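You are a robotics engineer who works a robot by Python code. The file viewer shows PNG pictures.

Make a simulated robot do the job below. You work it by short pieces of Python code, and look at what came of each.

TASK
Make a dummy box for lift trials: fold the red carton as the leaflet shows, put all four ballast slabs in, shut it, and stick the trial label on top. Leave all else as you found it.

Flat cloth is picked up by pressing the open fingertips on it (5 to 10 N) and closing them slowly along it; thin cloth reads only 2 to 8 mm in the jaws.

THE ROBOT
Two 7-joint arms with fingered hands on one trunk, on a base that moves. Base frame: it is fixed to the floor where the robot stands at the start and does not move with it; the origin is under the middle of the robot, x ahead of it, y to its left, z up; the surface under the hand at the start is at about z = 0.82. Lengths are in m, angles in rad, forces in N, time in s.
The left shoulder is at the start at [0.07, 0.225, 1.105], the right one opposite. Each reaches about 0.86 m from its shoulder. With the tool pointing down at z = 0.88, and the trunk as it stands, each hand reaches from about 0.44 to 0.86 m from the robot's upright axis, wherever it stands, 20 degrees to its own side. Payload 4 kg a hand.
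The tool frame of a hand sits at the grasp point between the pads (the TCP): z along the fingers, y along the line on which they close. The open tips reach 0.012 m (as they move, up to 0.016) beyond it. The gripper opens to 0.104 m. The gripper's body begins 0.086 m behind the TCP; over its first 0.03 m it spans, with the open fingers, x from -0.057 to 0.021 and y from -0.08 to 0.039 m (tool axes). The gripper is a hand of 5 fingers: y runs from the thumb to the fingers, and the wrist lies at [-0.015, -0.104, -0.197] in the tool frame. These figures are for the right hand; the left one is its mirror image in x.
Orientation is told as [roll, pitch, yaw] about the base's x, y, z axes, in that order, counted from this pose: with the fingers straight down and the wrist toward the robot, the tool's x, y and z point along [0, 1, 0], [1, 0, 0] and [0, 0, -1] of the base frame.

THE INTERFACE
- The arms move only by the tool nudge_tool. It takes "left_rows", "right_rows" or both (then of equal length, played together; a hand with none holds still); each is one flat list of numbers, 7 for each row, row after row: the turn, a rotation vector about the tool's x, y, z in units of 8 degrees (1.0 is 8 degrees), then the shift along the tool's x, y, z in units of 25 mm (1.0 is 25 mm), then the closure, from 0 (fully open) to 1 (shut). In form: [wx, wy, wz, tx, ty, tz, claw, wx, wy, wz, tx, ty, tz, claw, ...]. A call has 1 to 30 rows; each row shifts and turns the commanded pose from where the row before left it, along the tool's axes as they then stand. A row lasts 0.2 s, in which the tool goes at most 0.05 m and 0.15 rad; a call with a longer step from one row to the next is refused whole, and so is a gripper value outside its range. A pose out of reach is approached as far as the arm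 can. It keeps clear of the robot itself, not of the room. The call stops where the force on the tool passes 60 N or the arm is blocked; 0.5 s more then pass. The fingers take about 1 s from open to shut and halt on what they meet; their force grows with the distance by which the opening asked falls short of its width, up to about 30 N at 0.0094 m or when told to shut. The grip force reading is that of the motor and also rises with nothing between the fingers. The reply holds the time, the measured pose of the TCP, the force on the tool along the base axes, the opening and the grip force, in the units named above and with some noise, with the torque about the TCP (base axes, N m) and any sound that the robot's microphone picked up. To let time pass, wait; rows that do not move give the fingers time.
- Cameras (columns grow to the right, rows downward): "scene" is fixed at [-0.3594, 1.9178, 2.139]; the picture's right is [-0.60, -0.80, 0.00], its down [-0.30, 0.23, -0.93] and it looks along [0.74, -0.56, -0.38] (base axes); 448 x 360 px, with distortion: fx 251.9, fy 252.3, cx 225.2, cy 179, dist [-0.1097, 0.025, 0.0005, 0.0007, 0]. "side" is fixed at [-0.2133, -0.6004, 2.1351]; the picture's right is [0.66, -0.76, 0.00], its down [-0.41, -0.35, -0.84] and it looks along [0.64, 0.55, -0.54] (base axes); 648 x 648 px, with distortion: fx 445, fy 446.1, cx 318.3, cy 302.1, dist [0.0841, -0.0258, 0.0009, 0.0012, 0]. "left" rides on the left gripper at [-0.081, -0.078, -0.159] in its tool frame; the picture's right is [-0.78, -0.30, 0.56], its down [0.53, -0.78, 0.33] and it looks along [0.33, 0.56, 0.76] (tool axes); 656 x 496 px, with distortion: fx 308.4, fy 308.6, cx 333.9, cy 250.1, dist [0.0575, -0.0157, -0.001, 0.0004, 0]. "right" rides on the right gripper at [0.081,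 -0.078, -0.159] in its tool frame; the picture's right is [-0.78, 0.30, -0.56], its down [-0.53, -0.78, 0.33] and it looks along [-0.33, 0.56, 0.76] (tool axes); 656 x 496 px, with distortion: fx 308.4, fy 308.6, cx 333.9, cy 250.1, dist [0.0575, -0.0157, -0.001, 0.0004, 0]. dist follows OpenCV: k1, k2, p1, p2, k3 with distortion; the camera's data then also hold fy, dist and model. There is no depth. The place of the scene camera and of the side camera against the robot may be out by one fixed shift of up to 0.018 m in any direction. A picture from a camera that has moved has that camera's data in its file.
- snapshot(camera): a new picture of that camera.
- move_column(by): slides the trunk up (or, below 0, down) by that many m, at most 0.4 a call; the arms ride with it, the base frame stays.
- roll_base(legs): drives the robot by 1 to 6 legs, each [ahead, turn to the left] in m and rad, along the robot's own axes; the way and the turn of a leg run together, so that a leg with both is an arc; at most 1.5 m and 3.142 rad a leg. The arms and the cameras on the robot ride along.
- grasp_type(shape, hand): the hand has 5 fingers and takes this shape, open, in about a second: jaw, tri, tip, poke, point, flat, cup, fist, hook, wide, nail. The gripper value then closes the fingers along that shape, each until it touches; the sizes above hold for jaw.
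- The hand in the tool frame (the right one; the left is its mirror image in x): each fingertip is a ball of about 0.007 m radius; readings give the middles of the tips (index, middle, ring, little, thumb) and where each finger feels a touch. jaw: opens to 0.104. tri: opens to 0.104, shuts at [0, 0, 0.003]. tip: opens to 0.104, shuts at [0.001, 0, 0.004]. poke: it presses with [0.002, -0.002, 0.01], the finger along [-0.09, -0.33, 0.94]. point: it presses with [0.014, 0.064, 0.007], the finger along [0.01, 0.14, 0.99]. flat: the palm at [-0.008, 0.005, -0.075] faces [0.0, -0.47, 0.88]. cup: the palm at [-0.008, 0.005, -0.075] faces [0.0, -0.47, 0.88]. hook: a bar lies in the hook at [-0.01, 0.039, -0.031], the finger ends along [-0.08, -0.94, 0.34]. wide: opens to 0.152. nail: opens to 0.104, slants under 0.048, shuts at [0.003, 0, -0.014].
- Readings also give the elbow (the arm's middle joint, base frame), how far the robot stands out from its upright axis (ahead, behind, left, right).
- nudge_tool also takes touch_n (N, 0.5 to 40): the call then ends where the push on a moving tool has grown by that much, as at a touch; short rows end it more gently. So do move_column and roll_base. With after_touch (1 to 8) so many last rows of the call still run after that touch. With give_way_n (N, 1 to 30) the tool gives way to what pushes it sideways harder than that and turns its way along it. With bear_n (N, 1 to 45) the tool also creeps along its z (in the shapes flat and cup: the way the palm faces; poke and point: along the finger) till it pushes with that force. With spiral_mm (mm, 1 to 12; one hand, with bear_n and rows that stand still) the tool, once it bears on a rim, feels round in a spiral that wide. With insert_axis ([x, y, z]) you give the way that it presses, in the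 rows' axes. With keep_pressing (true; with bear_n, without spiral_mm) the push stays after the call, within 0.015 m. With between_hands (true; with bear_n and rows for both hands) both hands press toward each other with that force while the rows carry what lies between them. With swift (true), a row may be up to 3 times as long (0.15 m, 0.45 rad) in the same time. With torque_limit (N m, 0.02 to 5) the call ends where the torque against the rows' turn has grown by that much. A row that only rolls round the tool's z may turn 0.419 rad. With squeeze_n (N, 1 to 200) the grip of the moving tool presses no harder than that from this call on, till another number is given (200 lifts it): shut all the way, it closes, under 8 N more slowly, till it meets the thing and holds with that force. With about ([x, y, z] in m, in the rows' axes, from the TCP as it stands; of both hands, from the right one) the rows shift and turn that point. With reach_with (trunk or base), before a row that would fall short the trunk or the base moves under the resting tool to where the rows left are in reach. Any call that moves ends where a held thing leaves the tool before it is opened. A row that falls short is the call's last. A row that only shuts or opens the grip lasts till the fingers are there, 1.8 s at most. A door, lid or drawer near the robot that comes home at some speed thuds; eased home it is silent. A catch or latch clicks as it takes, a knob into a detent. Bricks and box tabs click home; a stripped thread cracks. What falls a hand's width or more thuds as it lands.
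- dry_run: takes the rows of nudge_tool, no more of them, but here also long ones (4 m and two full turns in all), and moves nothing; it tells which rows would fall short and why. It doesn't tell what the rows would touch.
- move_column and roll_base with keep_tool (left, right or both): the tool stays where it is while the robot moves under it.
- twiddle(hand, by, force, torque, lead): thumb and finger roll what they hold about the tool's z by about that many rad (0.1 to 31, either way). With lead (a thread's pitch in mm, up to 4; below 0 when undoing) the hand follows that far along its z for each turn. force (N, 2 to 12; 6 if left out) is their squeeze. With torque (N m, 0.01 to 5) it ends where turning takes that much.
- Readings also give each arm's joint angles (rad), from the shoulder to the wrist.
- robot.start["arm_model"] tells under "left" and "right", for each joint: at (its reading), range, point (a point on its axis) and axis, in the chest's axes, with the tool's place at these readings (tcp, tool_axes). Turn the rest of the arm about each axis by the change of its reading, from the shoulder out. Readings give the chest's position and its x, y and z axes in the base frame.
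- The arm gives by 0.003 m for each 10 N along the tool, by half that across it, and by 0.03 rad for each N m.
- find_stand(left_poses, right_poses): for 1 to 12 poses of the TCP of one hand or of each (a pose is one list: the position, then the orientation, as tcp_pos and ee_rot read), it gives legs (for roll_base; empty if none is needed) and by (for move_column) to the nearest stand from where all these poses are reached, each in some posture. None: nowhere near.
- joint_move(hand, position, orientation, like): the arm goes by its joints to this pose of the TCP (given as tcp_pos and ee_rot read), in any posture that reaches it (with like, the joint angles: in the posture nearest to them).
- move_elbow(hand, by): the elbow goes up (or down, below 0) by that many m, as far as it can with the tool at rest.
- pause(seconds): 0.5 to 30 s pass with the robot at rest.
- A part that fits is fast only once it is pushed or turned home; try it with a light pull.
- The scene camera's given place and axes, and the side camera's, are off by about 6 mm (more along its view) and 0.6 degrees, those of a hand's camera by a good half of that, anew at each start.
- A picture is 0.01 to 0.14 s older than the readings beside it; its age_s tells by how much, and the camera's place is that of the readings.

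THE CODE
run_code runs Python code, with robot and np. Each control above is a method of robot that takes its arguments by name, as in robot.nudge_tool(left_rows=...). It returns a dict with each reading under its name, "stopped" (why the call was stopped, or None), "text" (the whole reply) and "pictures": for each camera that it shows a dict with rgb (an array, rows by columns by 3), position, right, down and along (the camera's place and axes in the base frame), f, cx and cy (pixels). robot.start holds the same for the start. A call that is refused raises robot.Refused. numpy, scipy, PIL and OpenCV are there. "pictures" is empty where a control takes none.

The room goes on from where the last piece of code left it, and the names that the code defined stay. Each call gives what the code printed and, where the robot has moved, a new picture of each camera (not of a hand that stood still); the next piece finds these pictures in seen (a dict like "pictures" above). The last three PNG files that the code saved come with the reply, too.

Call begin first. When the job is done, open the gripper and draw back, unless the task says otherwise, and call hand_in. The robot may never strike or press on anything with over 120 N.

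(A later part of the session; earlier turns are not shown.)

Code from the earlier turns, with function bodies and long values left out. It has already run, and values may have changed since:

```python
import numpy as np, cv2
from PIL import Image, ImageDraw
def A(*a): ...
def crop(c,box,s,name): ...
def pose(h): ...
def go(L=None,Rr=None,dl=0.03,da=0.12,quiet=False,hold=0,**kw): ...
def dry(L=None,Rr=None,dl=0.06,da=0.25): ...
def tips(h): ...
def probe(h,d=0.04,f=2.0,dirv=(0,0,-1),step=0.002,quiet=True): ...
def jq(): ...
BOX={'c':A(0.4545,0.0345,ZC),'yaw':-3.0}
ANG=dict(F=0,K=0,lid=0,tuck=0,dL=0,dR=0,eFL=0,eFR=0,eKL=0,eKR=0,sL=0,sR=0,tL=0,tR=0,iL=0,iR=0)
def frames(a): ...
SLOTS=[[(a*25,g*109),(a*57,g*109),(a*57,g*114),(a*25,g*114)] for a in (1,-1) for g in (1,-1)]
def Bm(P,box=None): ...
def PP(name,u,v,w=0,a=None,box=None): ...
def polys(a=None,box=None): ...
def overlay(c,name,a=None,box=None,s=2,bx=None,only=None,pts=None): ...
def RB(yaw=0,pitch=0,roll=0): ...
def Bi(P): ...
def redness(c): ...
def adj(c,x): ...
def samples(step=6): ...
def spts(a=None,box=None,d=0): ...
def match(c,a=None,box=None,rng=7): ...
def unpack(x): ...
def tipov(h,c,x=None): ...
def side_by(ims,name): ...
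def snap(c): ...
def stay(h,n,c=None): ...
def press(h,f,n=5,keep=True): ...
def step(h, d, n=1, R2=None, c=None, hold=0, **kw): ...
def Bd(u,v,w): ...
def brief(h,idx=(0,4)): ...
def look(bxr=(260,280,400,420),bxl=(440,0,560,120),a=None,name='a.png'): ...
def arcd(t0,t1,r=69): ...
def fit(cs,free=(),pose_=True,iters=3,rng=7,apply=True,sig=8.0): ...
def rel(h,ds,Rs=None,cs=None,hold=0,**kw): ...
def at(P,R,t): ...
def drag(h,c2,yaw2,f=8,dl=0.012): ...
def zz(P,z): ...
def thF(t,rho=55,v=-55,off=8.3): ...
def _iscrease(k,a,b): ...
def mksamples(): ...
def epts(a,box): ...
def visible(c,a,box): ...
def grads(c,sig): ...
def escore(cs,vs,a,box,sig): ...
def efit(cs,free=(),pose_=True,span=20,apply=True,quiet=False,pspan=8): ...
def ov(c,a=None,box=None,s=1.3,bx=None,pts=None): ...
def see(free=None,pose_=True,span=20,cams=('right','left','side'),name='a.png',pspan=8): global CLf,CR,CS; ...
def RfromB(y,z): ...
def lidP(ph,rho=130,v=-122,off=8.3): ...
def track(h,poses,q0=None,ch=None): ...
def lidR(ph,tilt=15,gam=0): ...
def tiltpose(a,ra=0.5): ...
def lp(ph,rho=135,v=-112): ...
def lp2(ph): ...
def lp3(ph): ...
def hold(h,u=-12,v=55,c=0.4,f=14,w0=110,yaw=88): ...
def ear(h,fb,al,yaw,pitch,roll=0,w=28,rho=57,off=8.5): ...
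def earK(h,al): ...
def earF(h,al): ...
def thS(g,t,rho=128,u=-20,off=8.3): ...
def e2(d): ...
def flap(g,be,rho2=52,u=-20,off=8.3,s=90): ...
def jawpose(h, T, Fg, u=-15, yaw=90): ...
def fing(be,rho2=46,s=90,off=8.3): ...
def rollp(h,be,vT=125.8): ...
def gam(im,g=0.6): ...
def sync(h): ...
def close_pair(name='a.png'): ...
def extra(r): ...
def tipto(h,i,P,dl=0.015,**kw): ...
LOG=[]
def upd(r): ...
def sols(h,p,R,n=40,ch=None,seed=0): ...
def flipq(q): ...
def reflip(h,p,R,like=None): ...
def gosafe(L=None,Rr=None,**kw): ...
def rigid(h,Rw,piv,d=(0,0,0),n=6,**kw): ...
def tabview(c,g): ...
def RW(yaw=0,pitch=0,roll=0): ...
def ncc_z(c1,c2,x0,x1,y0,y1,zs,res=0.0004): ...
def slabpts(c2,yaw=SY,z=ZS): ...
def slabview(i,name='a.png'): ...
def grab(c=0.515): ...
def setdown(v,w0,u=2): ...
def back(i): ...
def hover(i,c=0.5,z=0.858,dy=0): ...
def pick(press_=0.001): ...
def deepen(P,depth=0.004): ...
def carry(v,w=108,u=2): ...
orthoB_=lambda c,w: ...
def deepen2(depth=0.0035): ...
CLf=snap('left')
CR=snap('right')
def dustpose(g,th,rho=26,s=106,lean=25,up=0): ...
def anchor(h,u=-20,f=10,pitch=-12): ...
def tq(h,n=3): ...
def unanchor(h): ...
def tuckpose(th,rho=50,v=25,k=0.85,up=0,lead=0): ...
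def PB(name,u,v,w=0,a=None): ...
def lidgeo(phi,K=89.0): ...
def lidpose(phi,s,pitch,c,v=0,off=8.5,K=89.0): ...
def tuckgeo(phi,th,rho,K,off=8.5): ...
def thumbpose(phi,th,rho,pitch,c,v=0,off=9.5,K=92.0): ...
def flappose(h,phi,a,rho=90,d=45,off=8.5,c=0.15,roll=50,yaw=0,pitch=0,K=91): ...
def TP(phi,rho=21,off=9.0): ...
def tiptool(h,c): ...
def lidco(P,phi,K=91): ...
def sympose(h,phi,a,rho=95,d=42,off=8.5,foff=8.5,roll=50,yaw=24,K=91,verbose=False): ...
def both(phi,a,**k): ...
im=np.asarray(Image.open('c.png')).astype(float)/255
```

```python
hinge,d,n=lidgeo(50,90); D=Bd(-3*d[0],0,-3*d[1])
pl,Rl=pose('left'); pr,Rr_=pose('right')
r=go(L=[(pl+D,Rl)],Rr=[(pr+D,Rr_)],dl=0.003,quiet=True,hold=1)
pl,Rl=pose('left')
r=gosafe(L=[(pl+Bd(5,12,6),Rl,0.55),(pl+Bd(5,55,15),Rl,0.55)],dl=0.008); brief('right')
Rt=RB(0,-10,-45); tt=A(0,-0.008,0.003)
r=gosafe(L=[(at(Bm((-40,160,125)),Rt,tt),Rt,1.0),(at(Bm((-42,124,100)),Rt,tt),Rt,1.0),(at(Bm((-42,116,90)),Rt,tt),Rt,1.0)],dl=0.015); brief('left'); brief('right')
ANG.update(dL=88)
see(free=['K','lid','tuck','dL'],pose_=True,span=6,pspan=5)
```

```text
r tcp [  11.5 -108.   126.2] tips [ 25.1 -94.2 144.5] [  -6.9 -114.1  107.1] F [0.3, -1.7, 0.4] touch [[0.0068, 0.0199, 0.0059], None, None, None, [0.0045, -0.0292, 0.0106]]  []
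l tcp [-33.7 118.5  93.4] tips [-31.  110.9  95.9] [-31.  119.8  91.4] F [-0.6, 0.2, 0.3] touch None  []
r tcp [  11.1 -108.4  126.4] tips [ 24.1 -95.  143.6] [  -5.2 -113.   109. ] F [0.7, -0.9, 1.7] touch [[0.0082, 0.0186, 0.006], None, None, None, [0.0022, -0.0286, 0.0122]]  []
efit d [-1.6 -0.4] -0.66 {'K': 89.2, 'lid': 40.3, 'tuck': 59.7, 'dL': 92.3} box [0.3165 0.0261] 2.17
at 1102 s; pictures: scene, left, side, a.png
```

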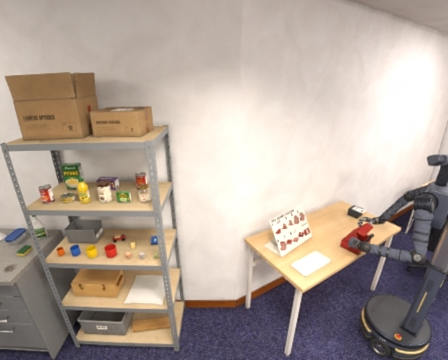

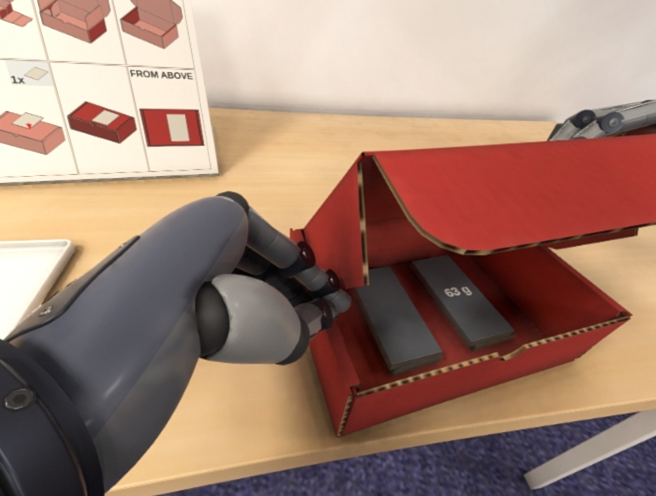

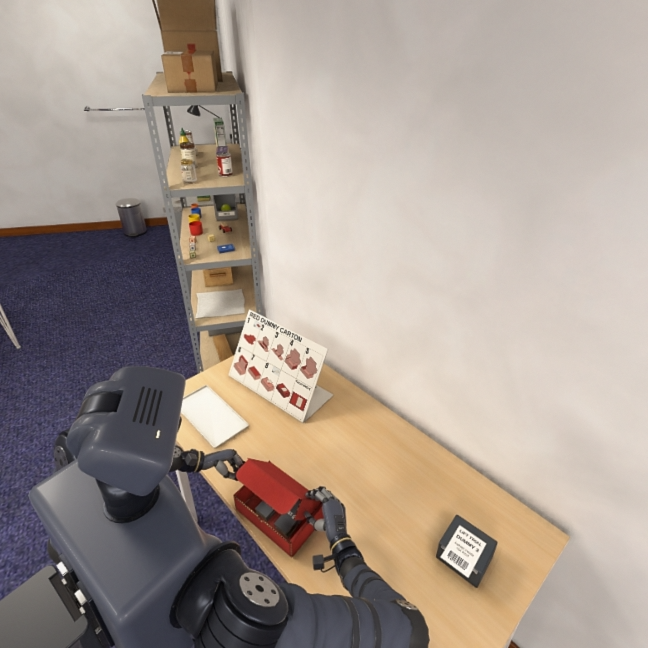

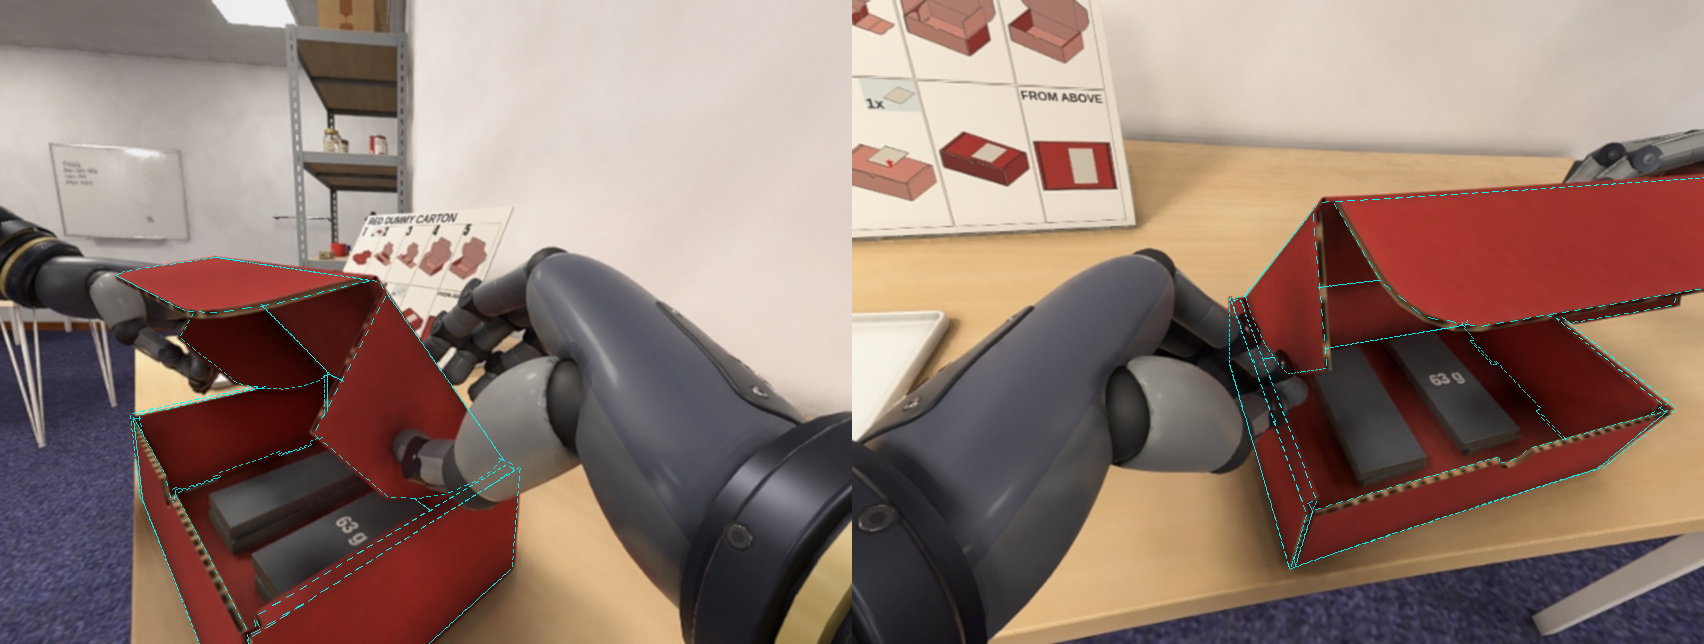

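```python
LEAF2=CLf
print(np.round([Bi(t) for t in tips('left')],1))
r=tipto('left',1,(-45,115.5,86)); print(np.round([Bi(t) for t in tips('left')],1))
r=probe('left',0.015,2.0); brief('left',(1,4))
for k in range(2):
    r=step('left',A(0,0,-0.004),3,hold=3); brief('left',(1,4))
    r=step('left',A(0,0,0.006),2,hold=3); brief('left',(1,4))
    r=step('left',A(0,0,-0.002),1,hold=1)
r=step('left',A(0,0,0.012),2,hold=1); print(LOG)
```

```text
[[-30.7 110.9  95.9]
 [-30.2 125.6  83.6]
 [-25.6 137.7  73.6]
 [-24.1 156.6  72.6]
 [-30.8 119.8  91.4]]
[[-47.   98.3  99.5]
 [-44.6 112.9  86.1]
 [-40.8 125.7  77. ]
 [-39.3 144.8  75. ]
 [-44.2 108.9  96.2]]
l tcp [-47.8 108.2  89.3] tips [-43.6 114.4  79.6] [-43.7 109.6  90.2] F [-0.4, 1.0, 0.7] touch None stopped in row 6 (left hand): the force on the tool changed by as much as was asked; the commanded pose now lies on the row's line, as far along as the tool got []
l tcp [-48.3 109.4  88.4] tips [-44.7 114.2  78.9] [-41.7 111.6  89.2] F [-0.23, 0.64, 6.86] touch None  []
l tcp [-48.3 108.2  92. ] tips [-43.5 112.2  85. ] [-40.9 109.3  95.7] F [-0.04, -0.04, 0.03] touch None  []
l tcp [-47.4 108.4  86. ] tips [-42.6 112.4  79. ] [-40.  109.6  89.7] F [-0.12, -0.13, -0.06] touch None  []
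l tcp [-47.5 107.4  92.6] tips [-42.7 111.4  85.6] [-40.2 108.6  96.3] F [-0.5, -0.11, -0.76] touch None  []
[(1070.5, ['heard: click, click'])]
at 1112 s; pictures: scene, left, side
```

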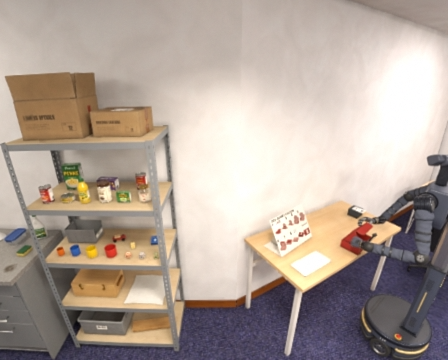

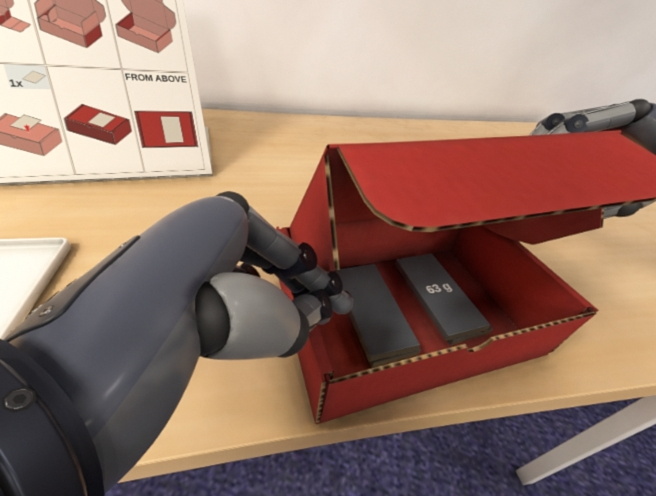

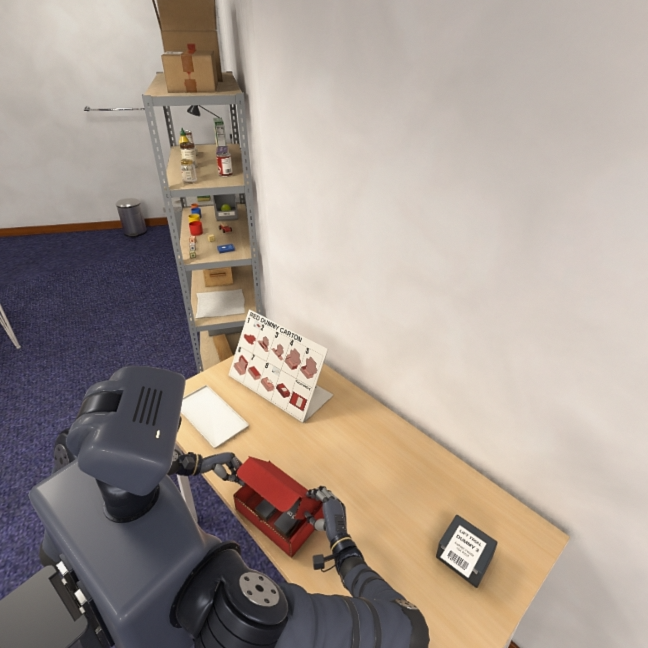

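```python
for k in range(2):
    r=tipto('left',1,(-45,115,83))
    r=probe('left',0.012,2.0); brief('left',(1,))
    r=upd(robot.nudge_tool(left_rows=stay('left',6),bear_n=16)); brief('left',(1,))
    r=step('left',A(0,0,0.012),3,hold=2); brief('left',(1,))
print(LOG)
see(free=['K','lid','tuck','dL','sL','sR'],pose_=True,span=5,pspan=4)
```

```text
l tcp [-49.9 109.5  85.8] tips [-45.1 113.5  78.8] F [0.3, 0.3, 0.9] touch None stopped in row 4 (left hand): the force on the tool changed by as much as was asked; the commanded pose now lies on the row's line, as far along as the tool got []
   >> 1115.8 ['heard: click, click']
l tcp [-48.1 106.7  84.2] tips [-46.  111.3  77.1] F [-2.16, 5.64, 11.44] touch [None, None, [0.0246, 0.0029, 0.008], None, None]  ['heard: click, click']
l tcp [-49.1 101.2  89.6] tips [-46.5 104.6  82.8] F [-0.04, 2.37, -1.48] touch [None, None, [0.0248, 0.0038, 0.0087], None, None]  []
l tcp [-47.2 112.7  84.5] tips [-44.6 116.1  77.7] F [0.0, 0.0, 0.5] touch None stopped in row 5 (left hand): the force on the tool changed by as much as was asked; the commanded pose now lies on the row's line, as far along as the tool got []
l tcp [-43.7 106.7  83.6] tips [-41.5 111.5  77. ] F [-1.12, 5.95, 9.2] touch None  []
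l tcp [-45.3 105.   89.5] tips [-42.4 108.8  82.7] F [0.1, -0.02, 0.36] touch None  []
[(1070.5, ['heard: click, click']), (1115.8, ['heard: click, click'])]
efit d [-2.1 -8.5] -0.31 {'K': 88.2, 'lid': 38.8, 'tuck': 62.6, 'dL': 93.2, 'sL': 93.3, 'sR': 91.0} box [0.3148 0.0175] 1.85
at 1122 s; pictures: scene, left, side, a.png
```

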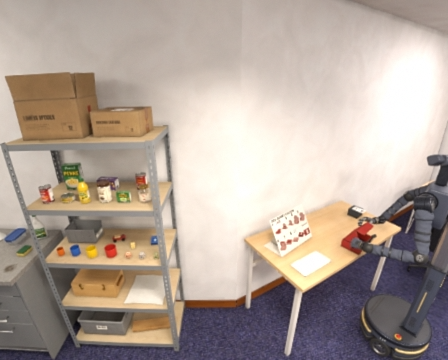

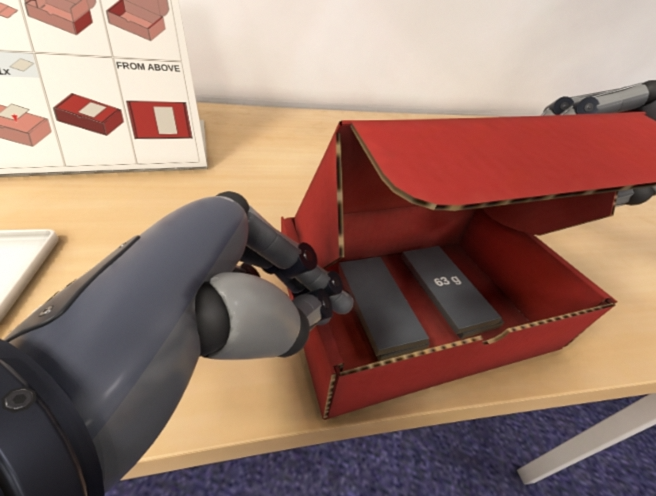

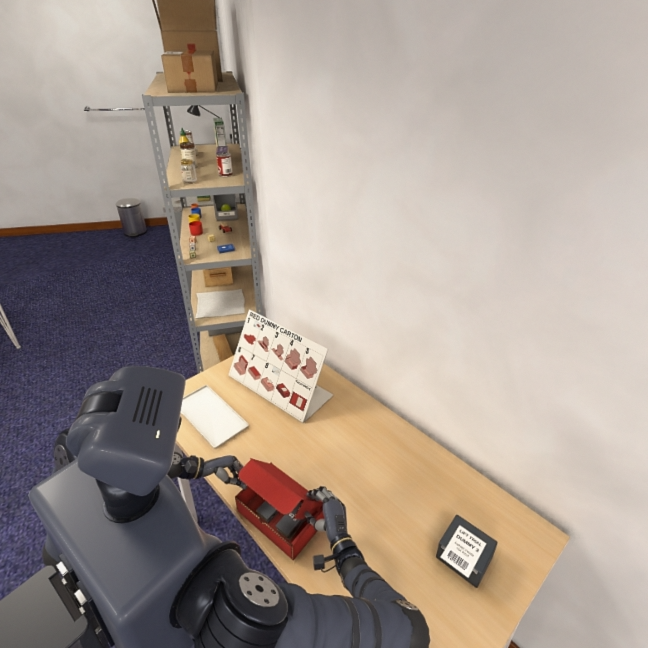

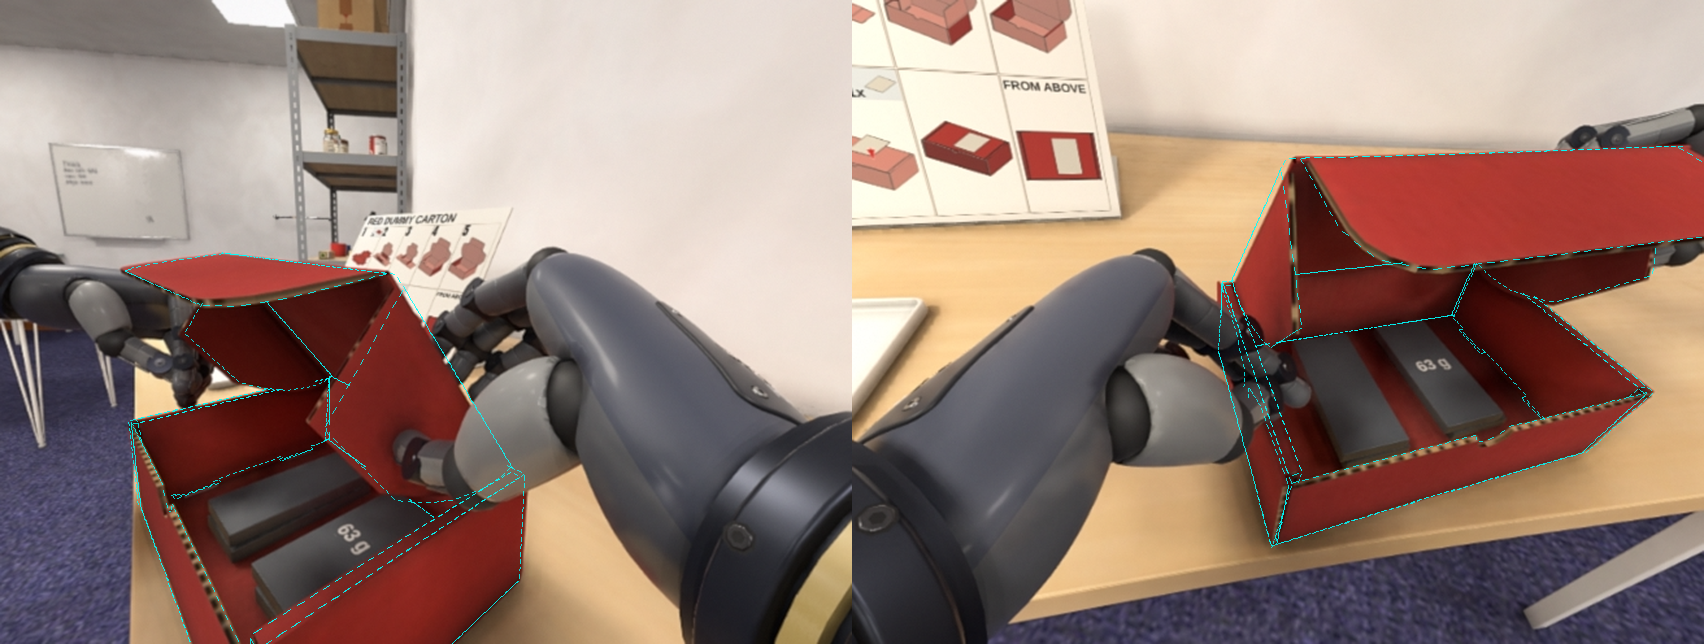

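```python
def enh(im,k=1.6,g=0.7):
    a=np.asarray(im).astype(float)/255; return Image.fromarray((np.clip(a*k,0,1)**g*255).astype(np.uint8))
def avg(cam,n=6):
    cs=[snap(cam) for _ in range(n)]; c=dict(cs[-1]); c['rgb']=np.mean([x['rgb'].astype(float) for x in cs],0).round().astype(np.uint8); return c
CRa=avg('right'); CLa=avg('left')
side_by([enh(crop(CRa,(90,285,270,405),5,'c.png'),1.8),enh(crop(CLa,(290,300,400,425),4.8,'c.png'),1.3)],'a.png')
side_by([enh(crop(CLa,(440,220,630,360),5,'c.png'),1.6)],'c.png')
print(SLOTS, ANG)
```

```text
[[(25, 109), (57, 109), (57, 114), (25, 114)], [(25, -109), (57, -109), (57, -114), (25, -114)], [(-25, 109), (-57, 109), (-57, 114), (-25, 114)], [(-25, -109), (-57, -109), (-57, -114), (-25, -114)]] {'F': np.float64(90.1875), 'K': np.float64(88.24583333333332), 'lid': np.float64(38.7925), 'tuck': np.float64(62.596666666666664), 'dL': np.float64(93.16999999999999), 'dR': np.float64(94.1), 'eFL': 90, 'eFR': 90, 'eKL': 90, 'eKR': 90, 'sL': np.float64(93.255), 'sR': np.float64(91.025), 'tL': 90, 'tR': 88, 'iL': 90, 'iR': 92}
at 1122 s; pictures: a.png, c.png
```

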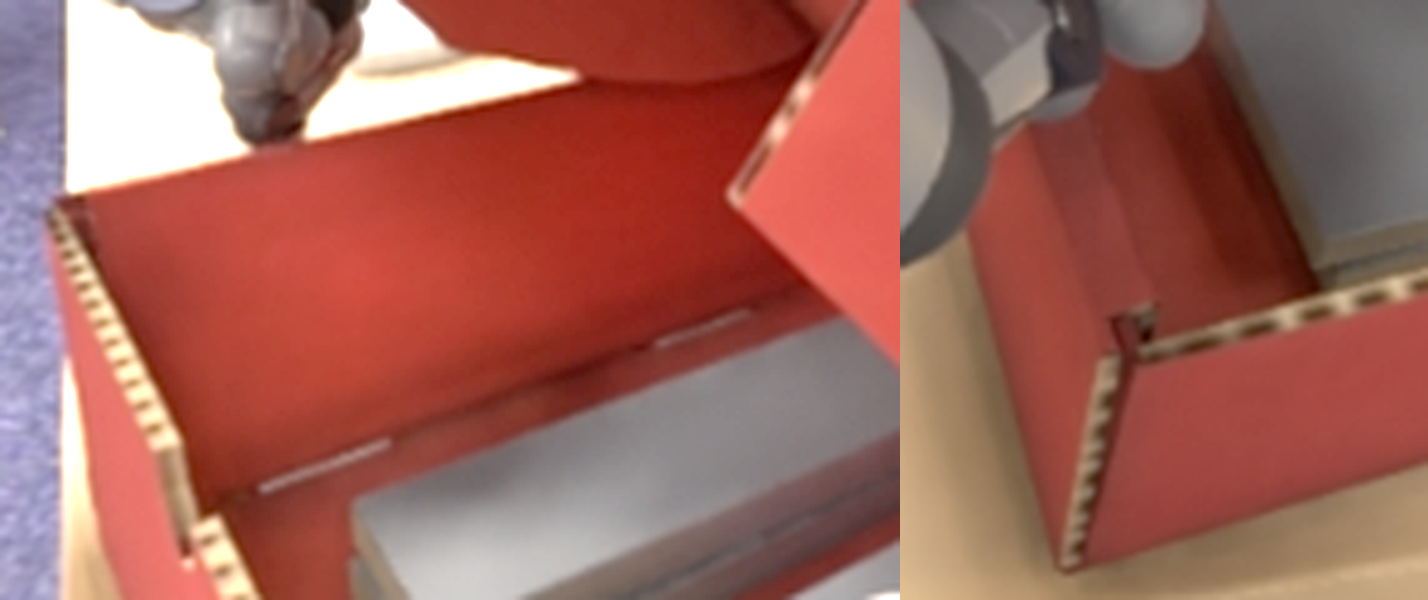

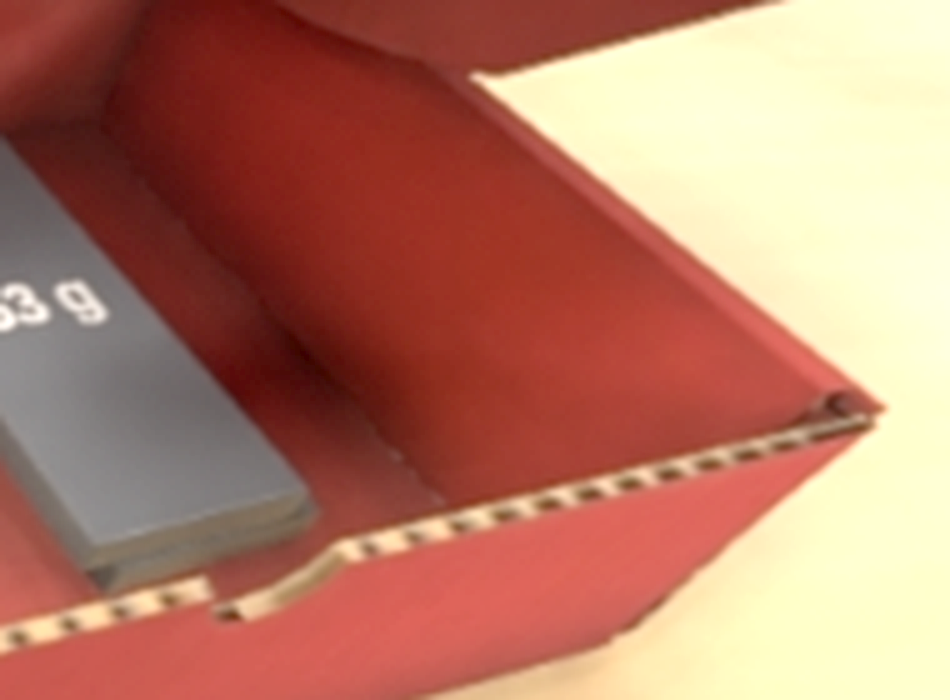

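```python
p,R=pose('left'); r=gosafe(L=[(p+Bd(0,10,15),R,1.0),(p+Bd(-10,60,50),R,1.0)],dl=0.02)
wps=[sympose('right',phi,a,rho=90,d=38,foff=f,off=o) for phi,a,f,o in ((56,98,8.5,8.5),(62,92,8.5,8.5),(70,88,12,9),(76,80,25,30))]
r=gosafe(Rr=wps,dl=0.006); p,R=pose('right'); r=gosafe(Rr=[(p+Bd(0,-35,10),R,0.5)],dl=0.015); jq()
ANG.update(K=91,lid=18,tuck=60,dR=84,dL=82,sL=90,sR=89)
see(free=['K','lid','tuck','dR','dL'],pose_=True,span=14,pspan=6)
```

```text
left [-0.405, 0.37, 0.363, 1.777, 1.511, -0.941, -0.405] elbow [-0.1752, 0.2452, 1.1108]
right [1.267, 0.641, -2.176, 1.44, 0.951, 0.461, 1.222] elbow [0.1901, -0.514, 1.3024]
chest [-0.1381, -0.1056, 1.3971] [-0.1404, -0.1059, 0.0]
efit d [-1.6  0.9] -0.84 {'K': 94.9, 'lid': 18.3, 'tuck': 65.5, 'dR': 82.7, 'dL': 82.3} box [0.3131 0.0184] 1.01
at 1127 s; pictures: scene, right, left, side, a.png
```

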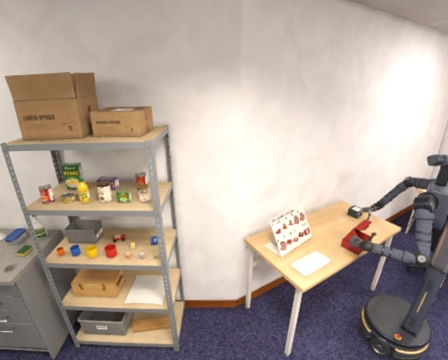

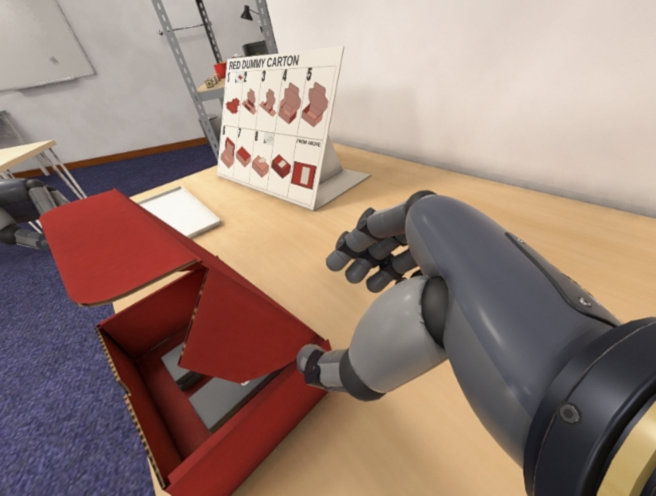

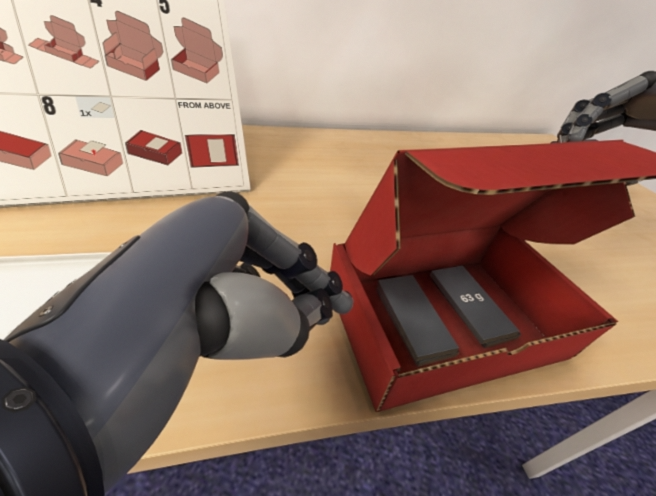

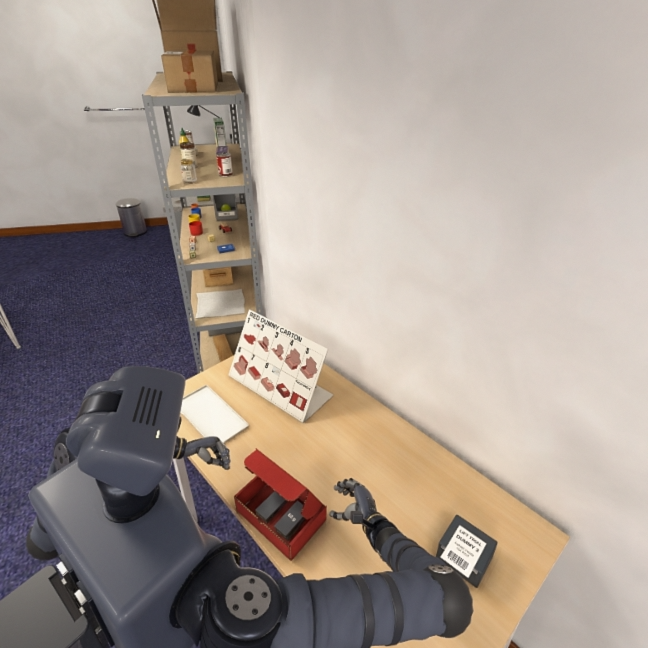

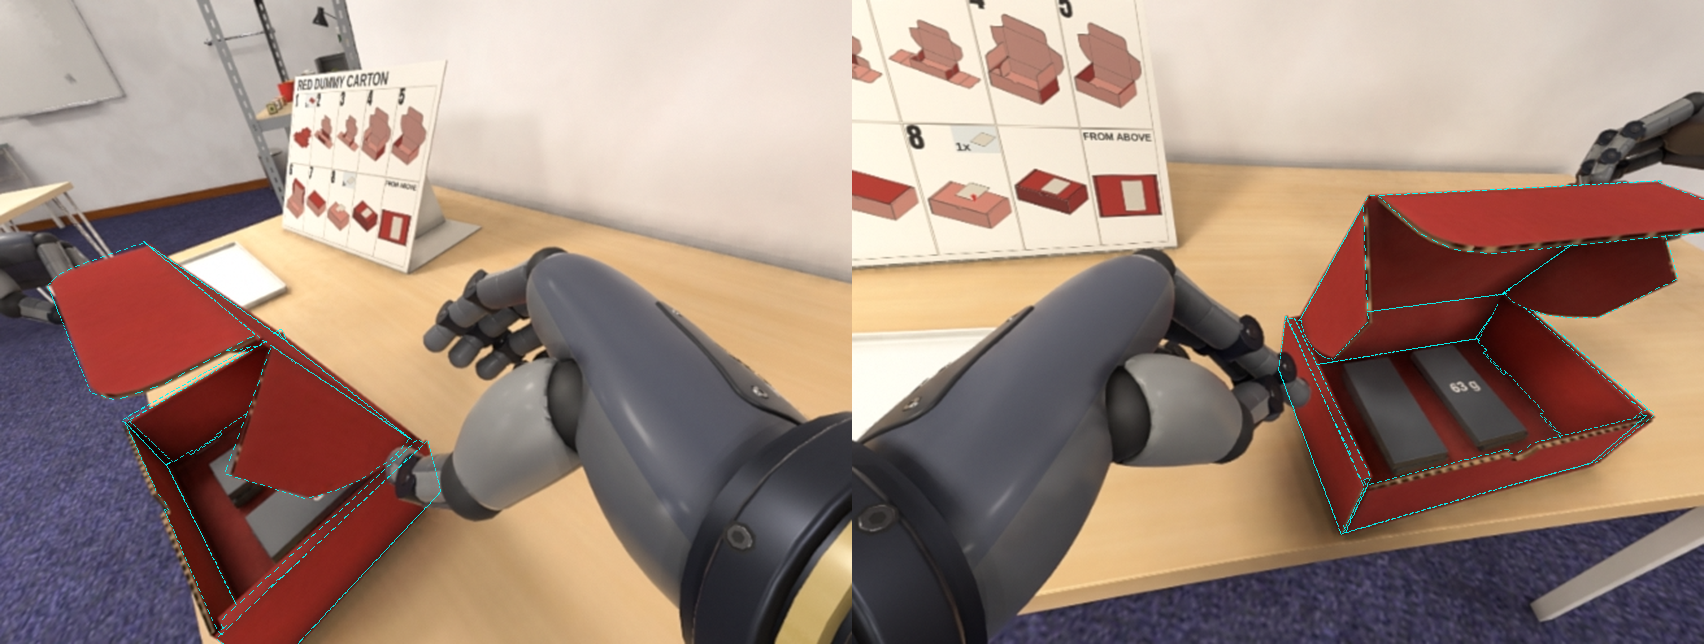

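```python
p,R=pose('right'); r=gosafe(Rr=[(p+Bd(20,-50,0),RB(10,-10,40),0.5)],dl=0.02)
Rt=RB(0,-35,-45); tt=A(0.011,0.003,0.004)
r=gosafe(L=[(at(Bm((-115,150,110)),Rt,tt),Rt,1.0),(at(Bm((-115,60,70)),Rt,tt),Rt,1.0),(at(Bm((-105,0,42)),Rt,tt),Rt,1.0)],dl=0.02); jq()
print(np.round([Bi(t) for t in tips('left')],1))
r=step('left',Bd(30,0,0),6,hold=1); brief('left',(0,1,2))
see(free=['K','lid'],pose_=True,span=5,pspan=14)
```

```text
left [-0.511, 0.077, 0.033, 1.511, 2.183, -0.744, -1.684] elbow [-0.2157, 0.1412, 1.1001]
right [0.661, 0.824, -1.223, 1.651, 0.993, -0.229, 0.761] elbow [0.0845, -0.5583, 1.2126]
chest [-0.138, -0.1057, 1.3974] [-0.1404, -0.1059, 0.0]
[[-116.7  -13.2   53.1]
 [-109.8   -1.4   44.2]
 [-101.2   15.2   35.1]
 [ -97.8   32.8   34.2]
 [-110.3   -5.4   54.9]]
l tcp [-84.2  -4.6  48.3] tips [-85.6 -12.6  52.3] [-78.7  -0.8  43.4] [-70.1  15.9  34.3] F [-2.0, 0.1, 0.1] touch [None, None, [0.0338, 0.0373, -0.0309], None, None]  []
efit d [20.6 -0.4] -5.37 {'K': 92.9, 'lid': 20.3} box [0.3337 0.0183] -4.35
at 1133 s; pictures: scene, right, left, side, a.png
```

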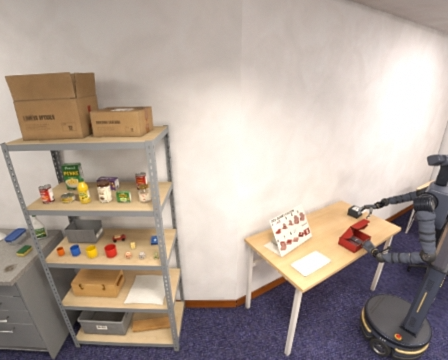

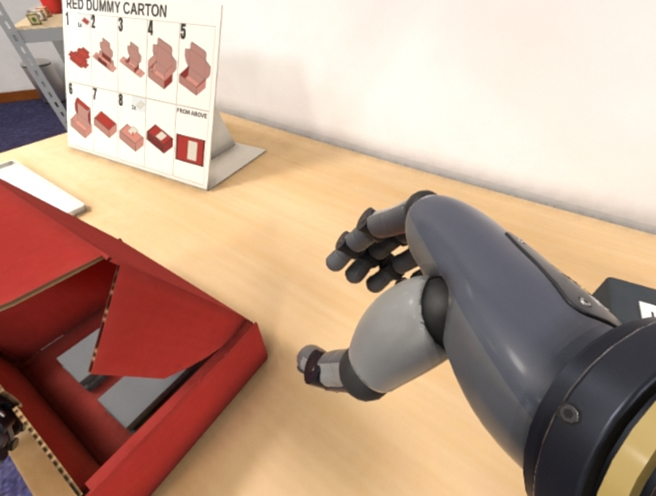

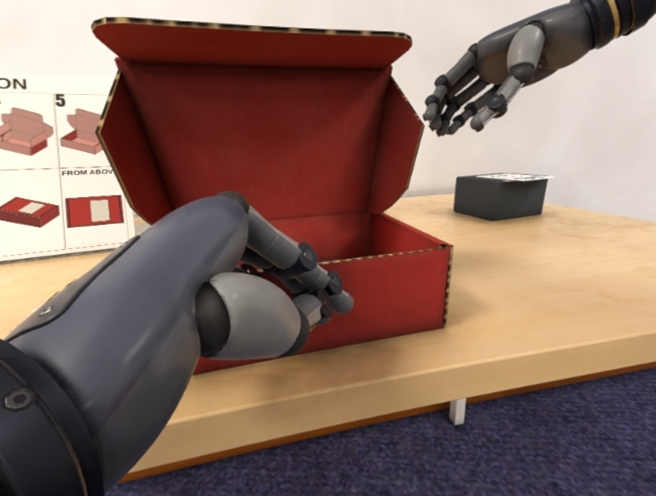

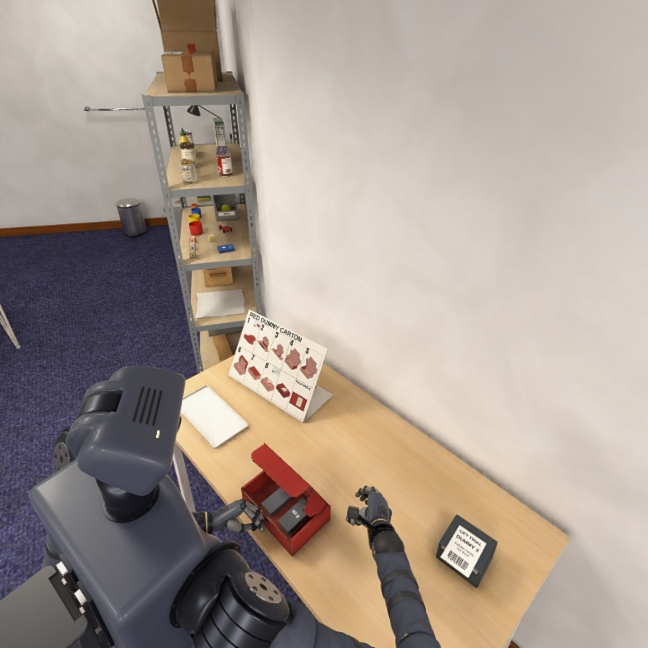

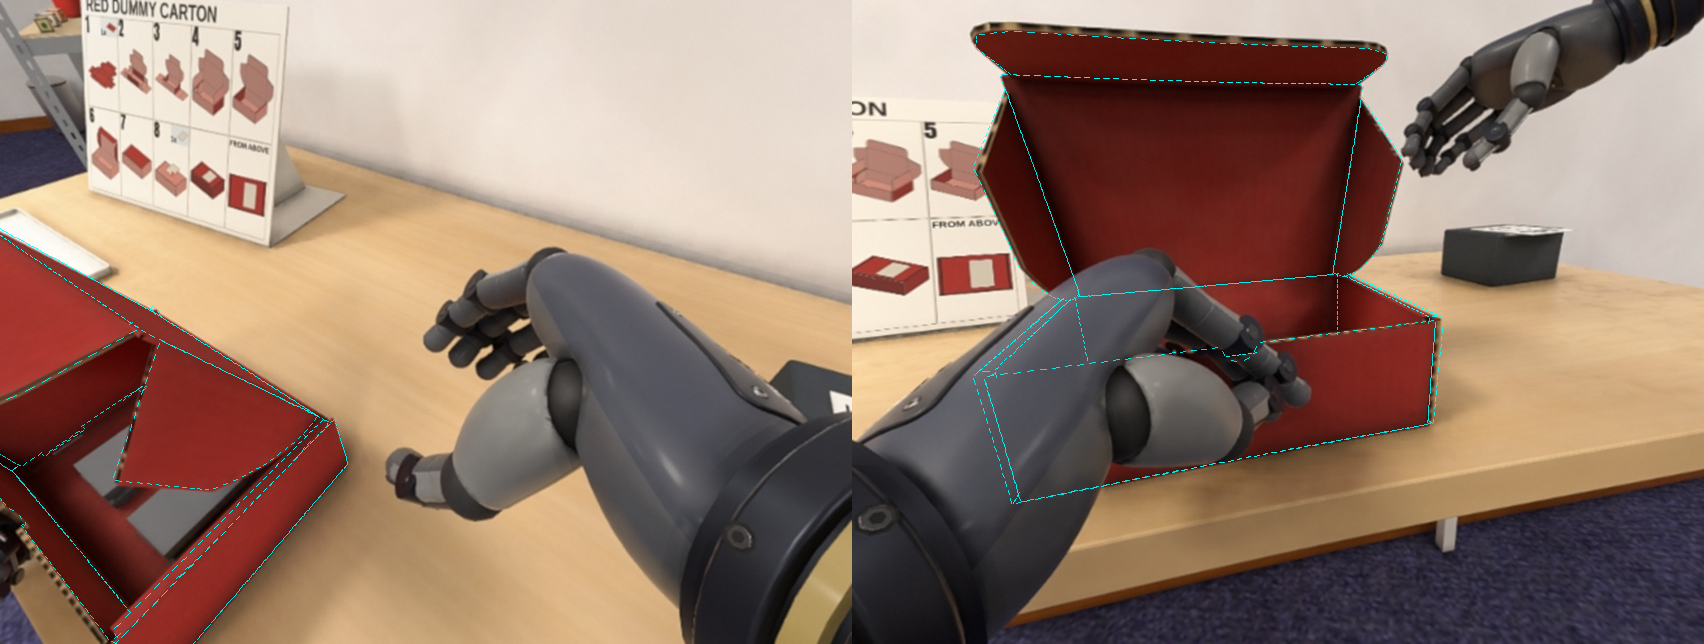

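```python
r=step('left',Bd(-6,0,0),1); r=step('left',Bd(0,-52,0),4); r=step('left',Bd(30,0,0),6,hold=1); brief('left',(0,1,2))
BOX['c'][0]+=0.024
see(free=['K','lid'],pose_=True,span=5,pspan=12)
```

```text
l tcp [-80.9 -67.   48.3] tips [-81.5 -75.   52.3] [-75.8 -62.6  43.4] [-69.4 -46.9  35.1] F [-1.2, -0.2, 0.2] touch [None, None, [0.0343, 0.0364, -0.0318], None, None]  []
efit d [-0.4  0.3] 3.12 {'K': 93.0, 'lid': 20.0} box [0.3573 0.0187] -1.24
at 1137 s; pictures: scene, left, side, a.png
```

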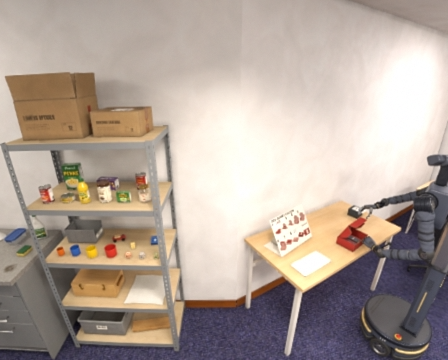

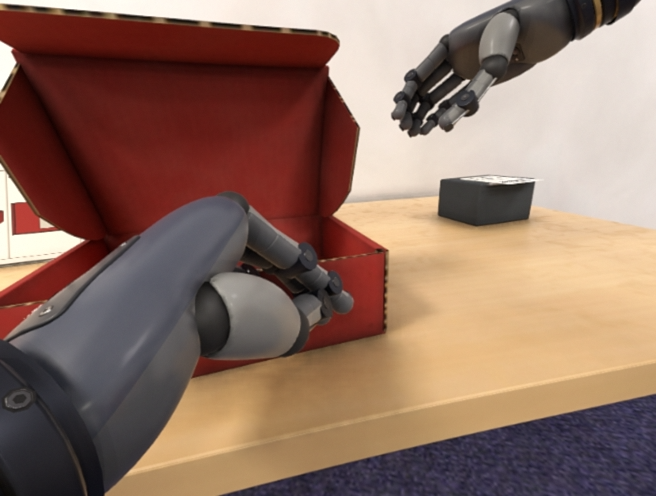

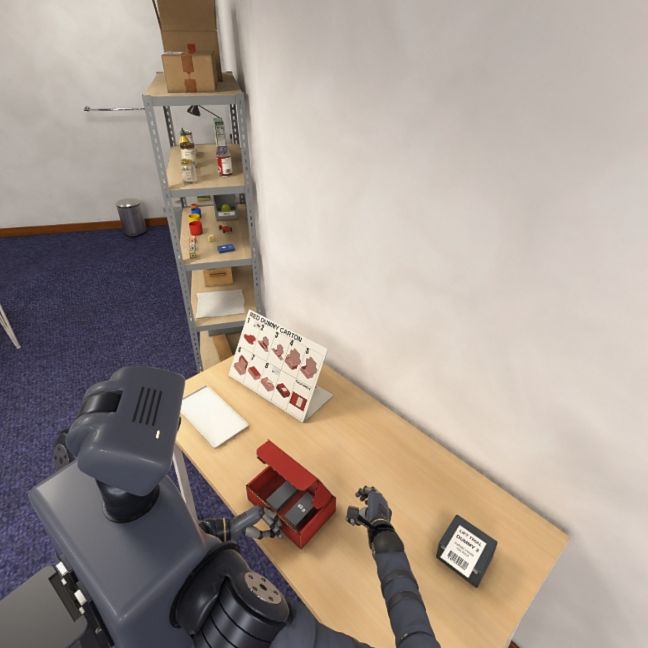

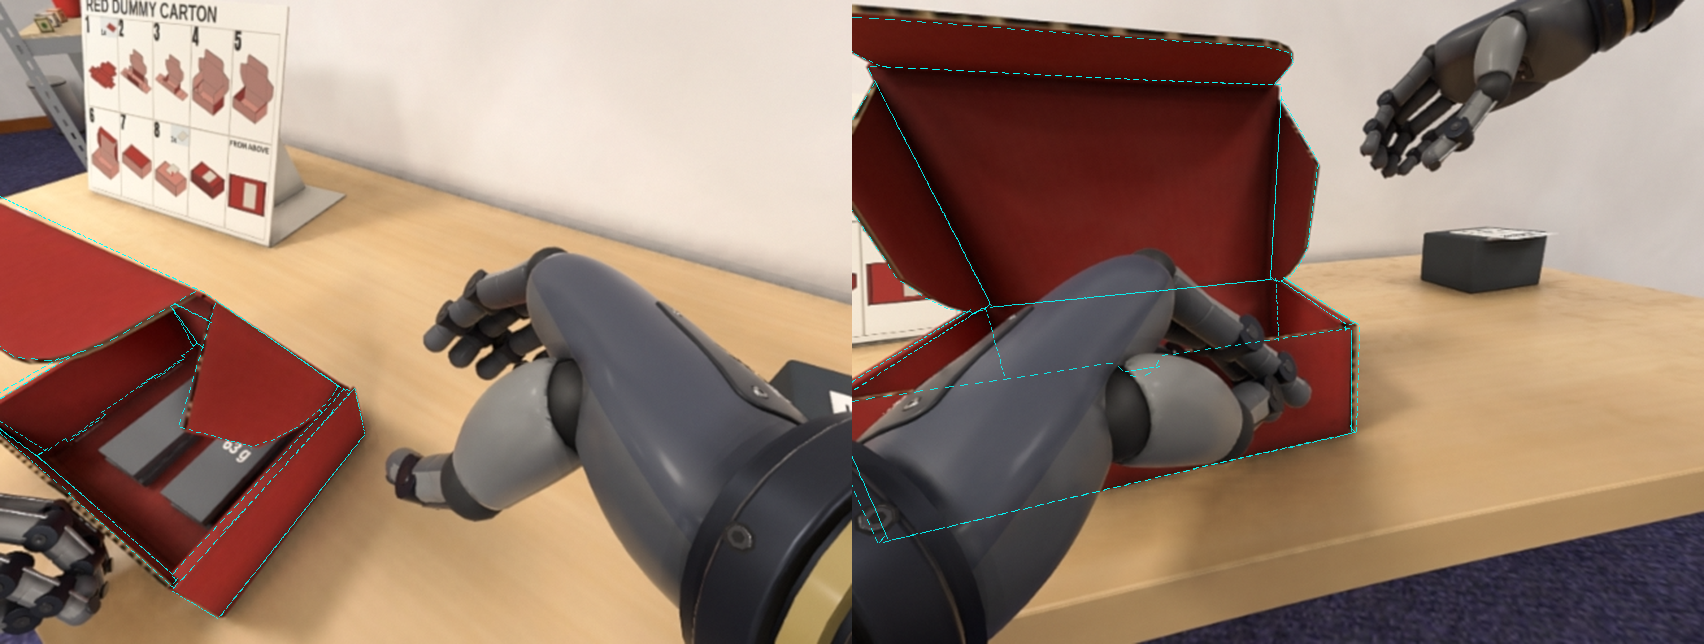

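```python
r=step('left',Bd(30,0,0),6,hold=1); BOX['c'][0]+=0.030
r=step('left',Bd(-22,0,10),2)
see(free=['K','lid'],pose_=True,span=5,pspan=10)
def campose(h,Pc,R):
    t=A(-0.081 if h=='left' else 0.081,-0.078,-0.159); return at(Bm(Pc),R,t)
RL_=RB(42,-35,-45); RR_=RB(-42,-35,45)
pL=campose('left',(-175,116,100),RL_); pR=campose('right',(-175,-116,100),RR_)
for h,p,R in (('left',pL,RL_),('right',pR,RR_)):
    m=1 if h=='right' else -1
    print(Bi(p),np.round([Bi(p+R@t) for t in tiptool(h,1.0)]),'wrist',p+R@A(-0.015*m,-0.104,-0.197), 'axis',R@A(-0.33*m,0.56,0.76))
p0,R0_=pose('left')
wl=[(Bm((-125,130,75)),RB(10,-35,-45),1.0),(Bm((-90,200,75)),RB(30,-35,-45),1.0),(pL,RL_,1.0)]
dry(L=wl); dry(Rr=[(Bm((0,-230,120)),RB(-20,-25,45),1.0),(pR,RR_,1.0)]);
```

```text
efit d [-2.  -0.4] 6.39 {'K': 93.1, 'lid': 20.0} box [0.3853 0.0183] 5.15
[-18.3 182.9   5.7] [[-10. 181.  11.]
 [-13. 194.   1.]
 [-18. 209.  -6.]
 [-31. 224.  -7.]
 [-21. 178.  -1.]] wrist [0.1327 0.1842 0.8737] axis [ 0.8355  0.4536 -0.3102]
[ -18.3 -182.9    5.7] [[ -10. -181.   11.]
 [ -13. -194.    1.]
 [ -18. -209.   -6.]
 [ -31. -224.   -7.]
 [ -21. -178.   -1.]] wrist [ 0.1664 -0.1901  0.8737] axis [ 0.9032 -0.2969 -0.3102]
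7 rows: every row is in reach
left fingertips at the last pose, as now bent (base frame): [[0.355, 0.194, 0.831], [0.352, 0.207, 0.822], [0.346, 0.224, 0.813], [0.334, 0.239, 0.813], [0.353, 0.204, 0.834]]
6 rows: every row is in reach
right fingertips at the last pose, as now bent (base frame): [[0.409, -0.175, 0.849], [0.408, -0.189, 0.839], [0.403, -0.203, 0.832], [0.394, -0.22, 0.832], [0.365, -0.148, 0.809]]
at 1139 s; pictures: scene, left, side, a.png
```

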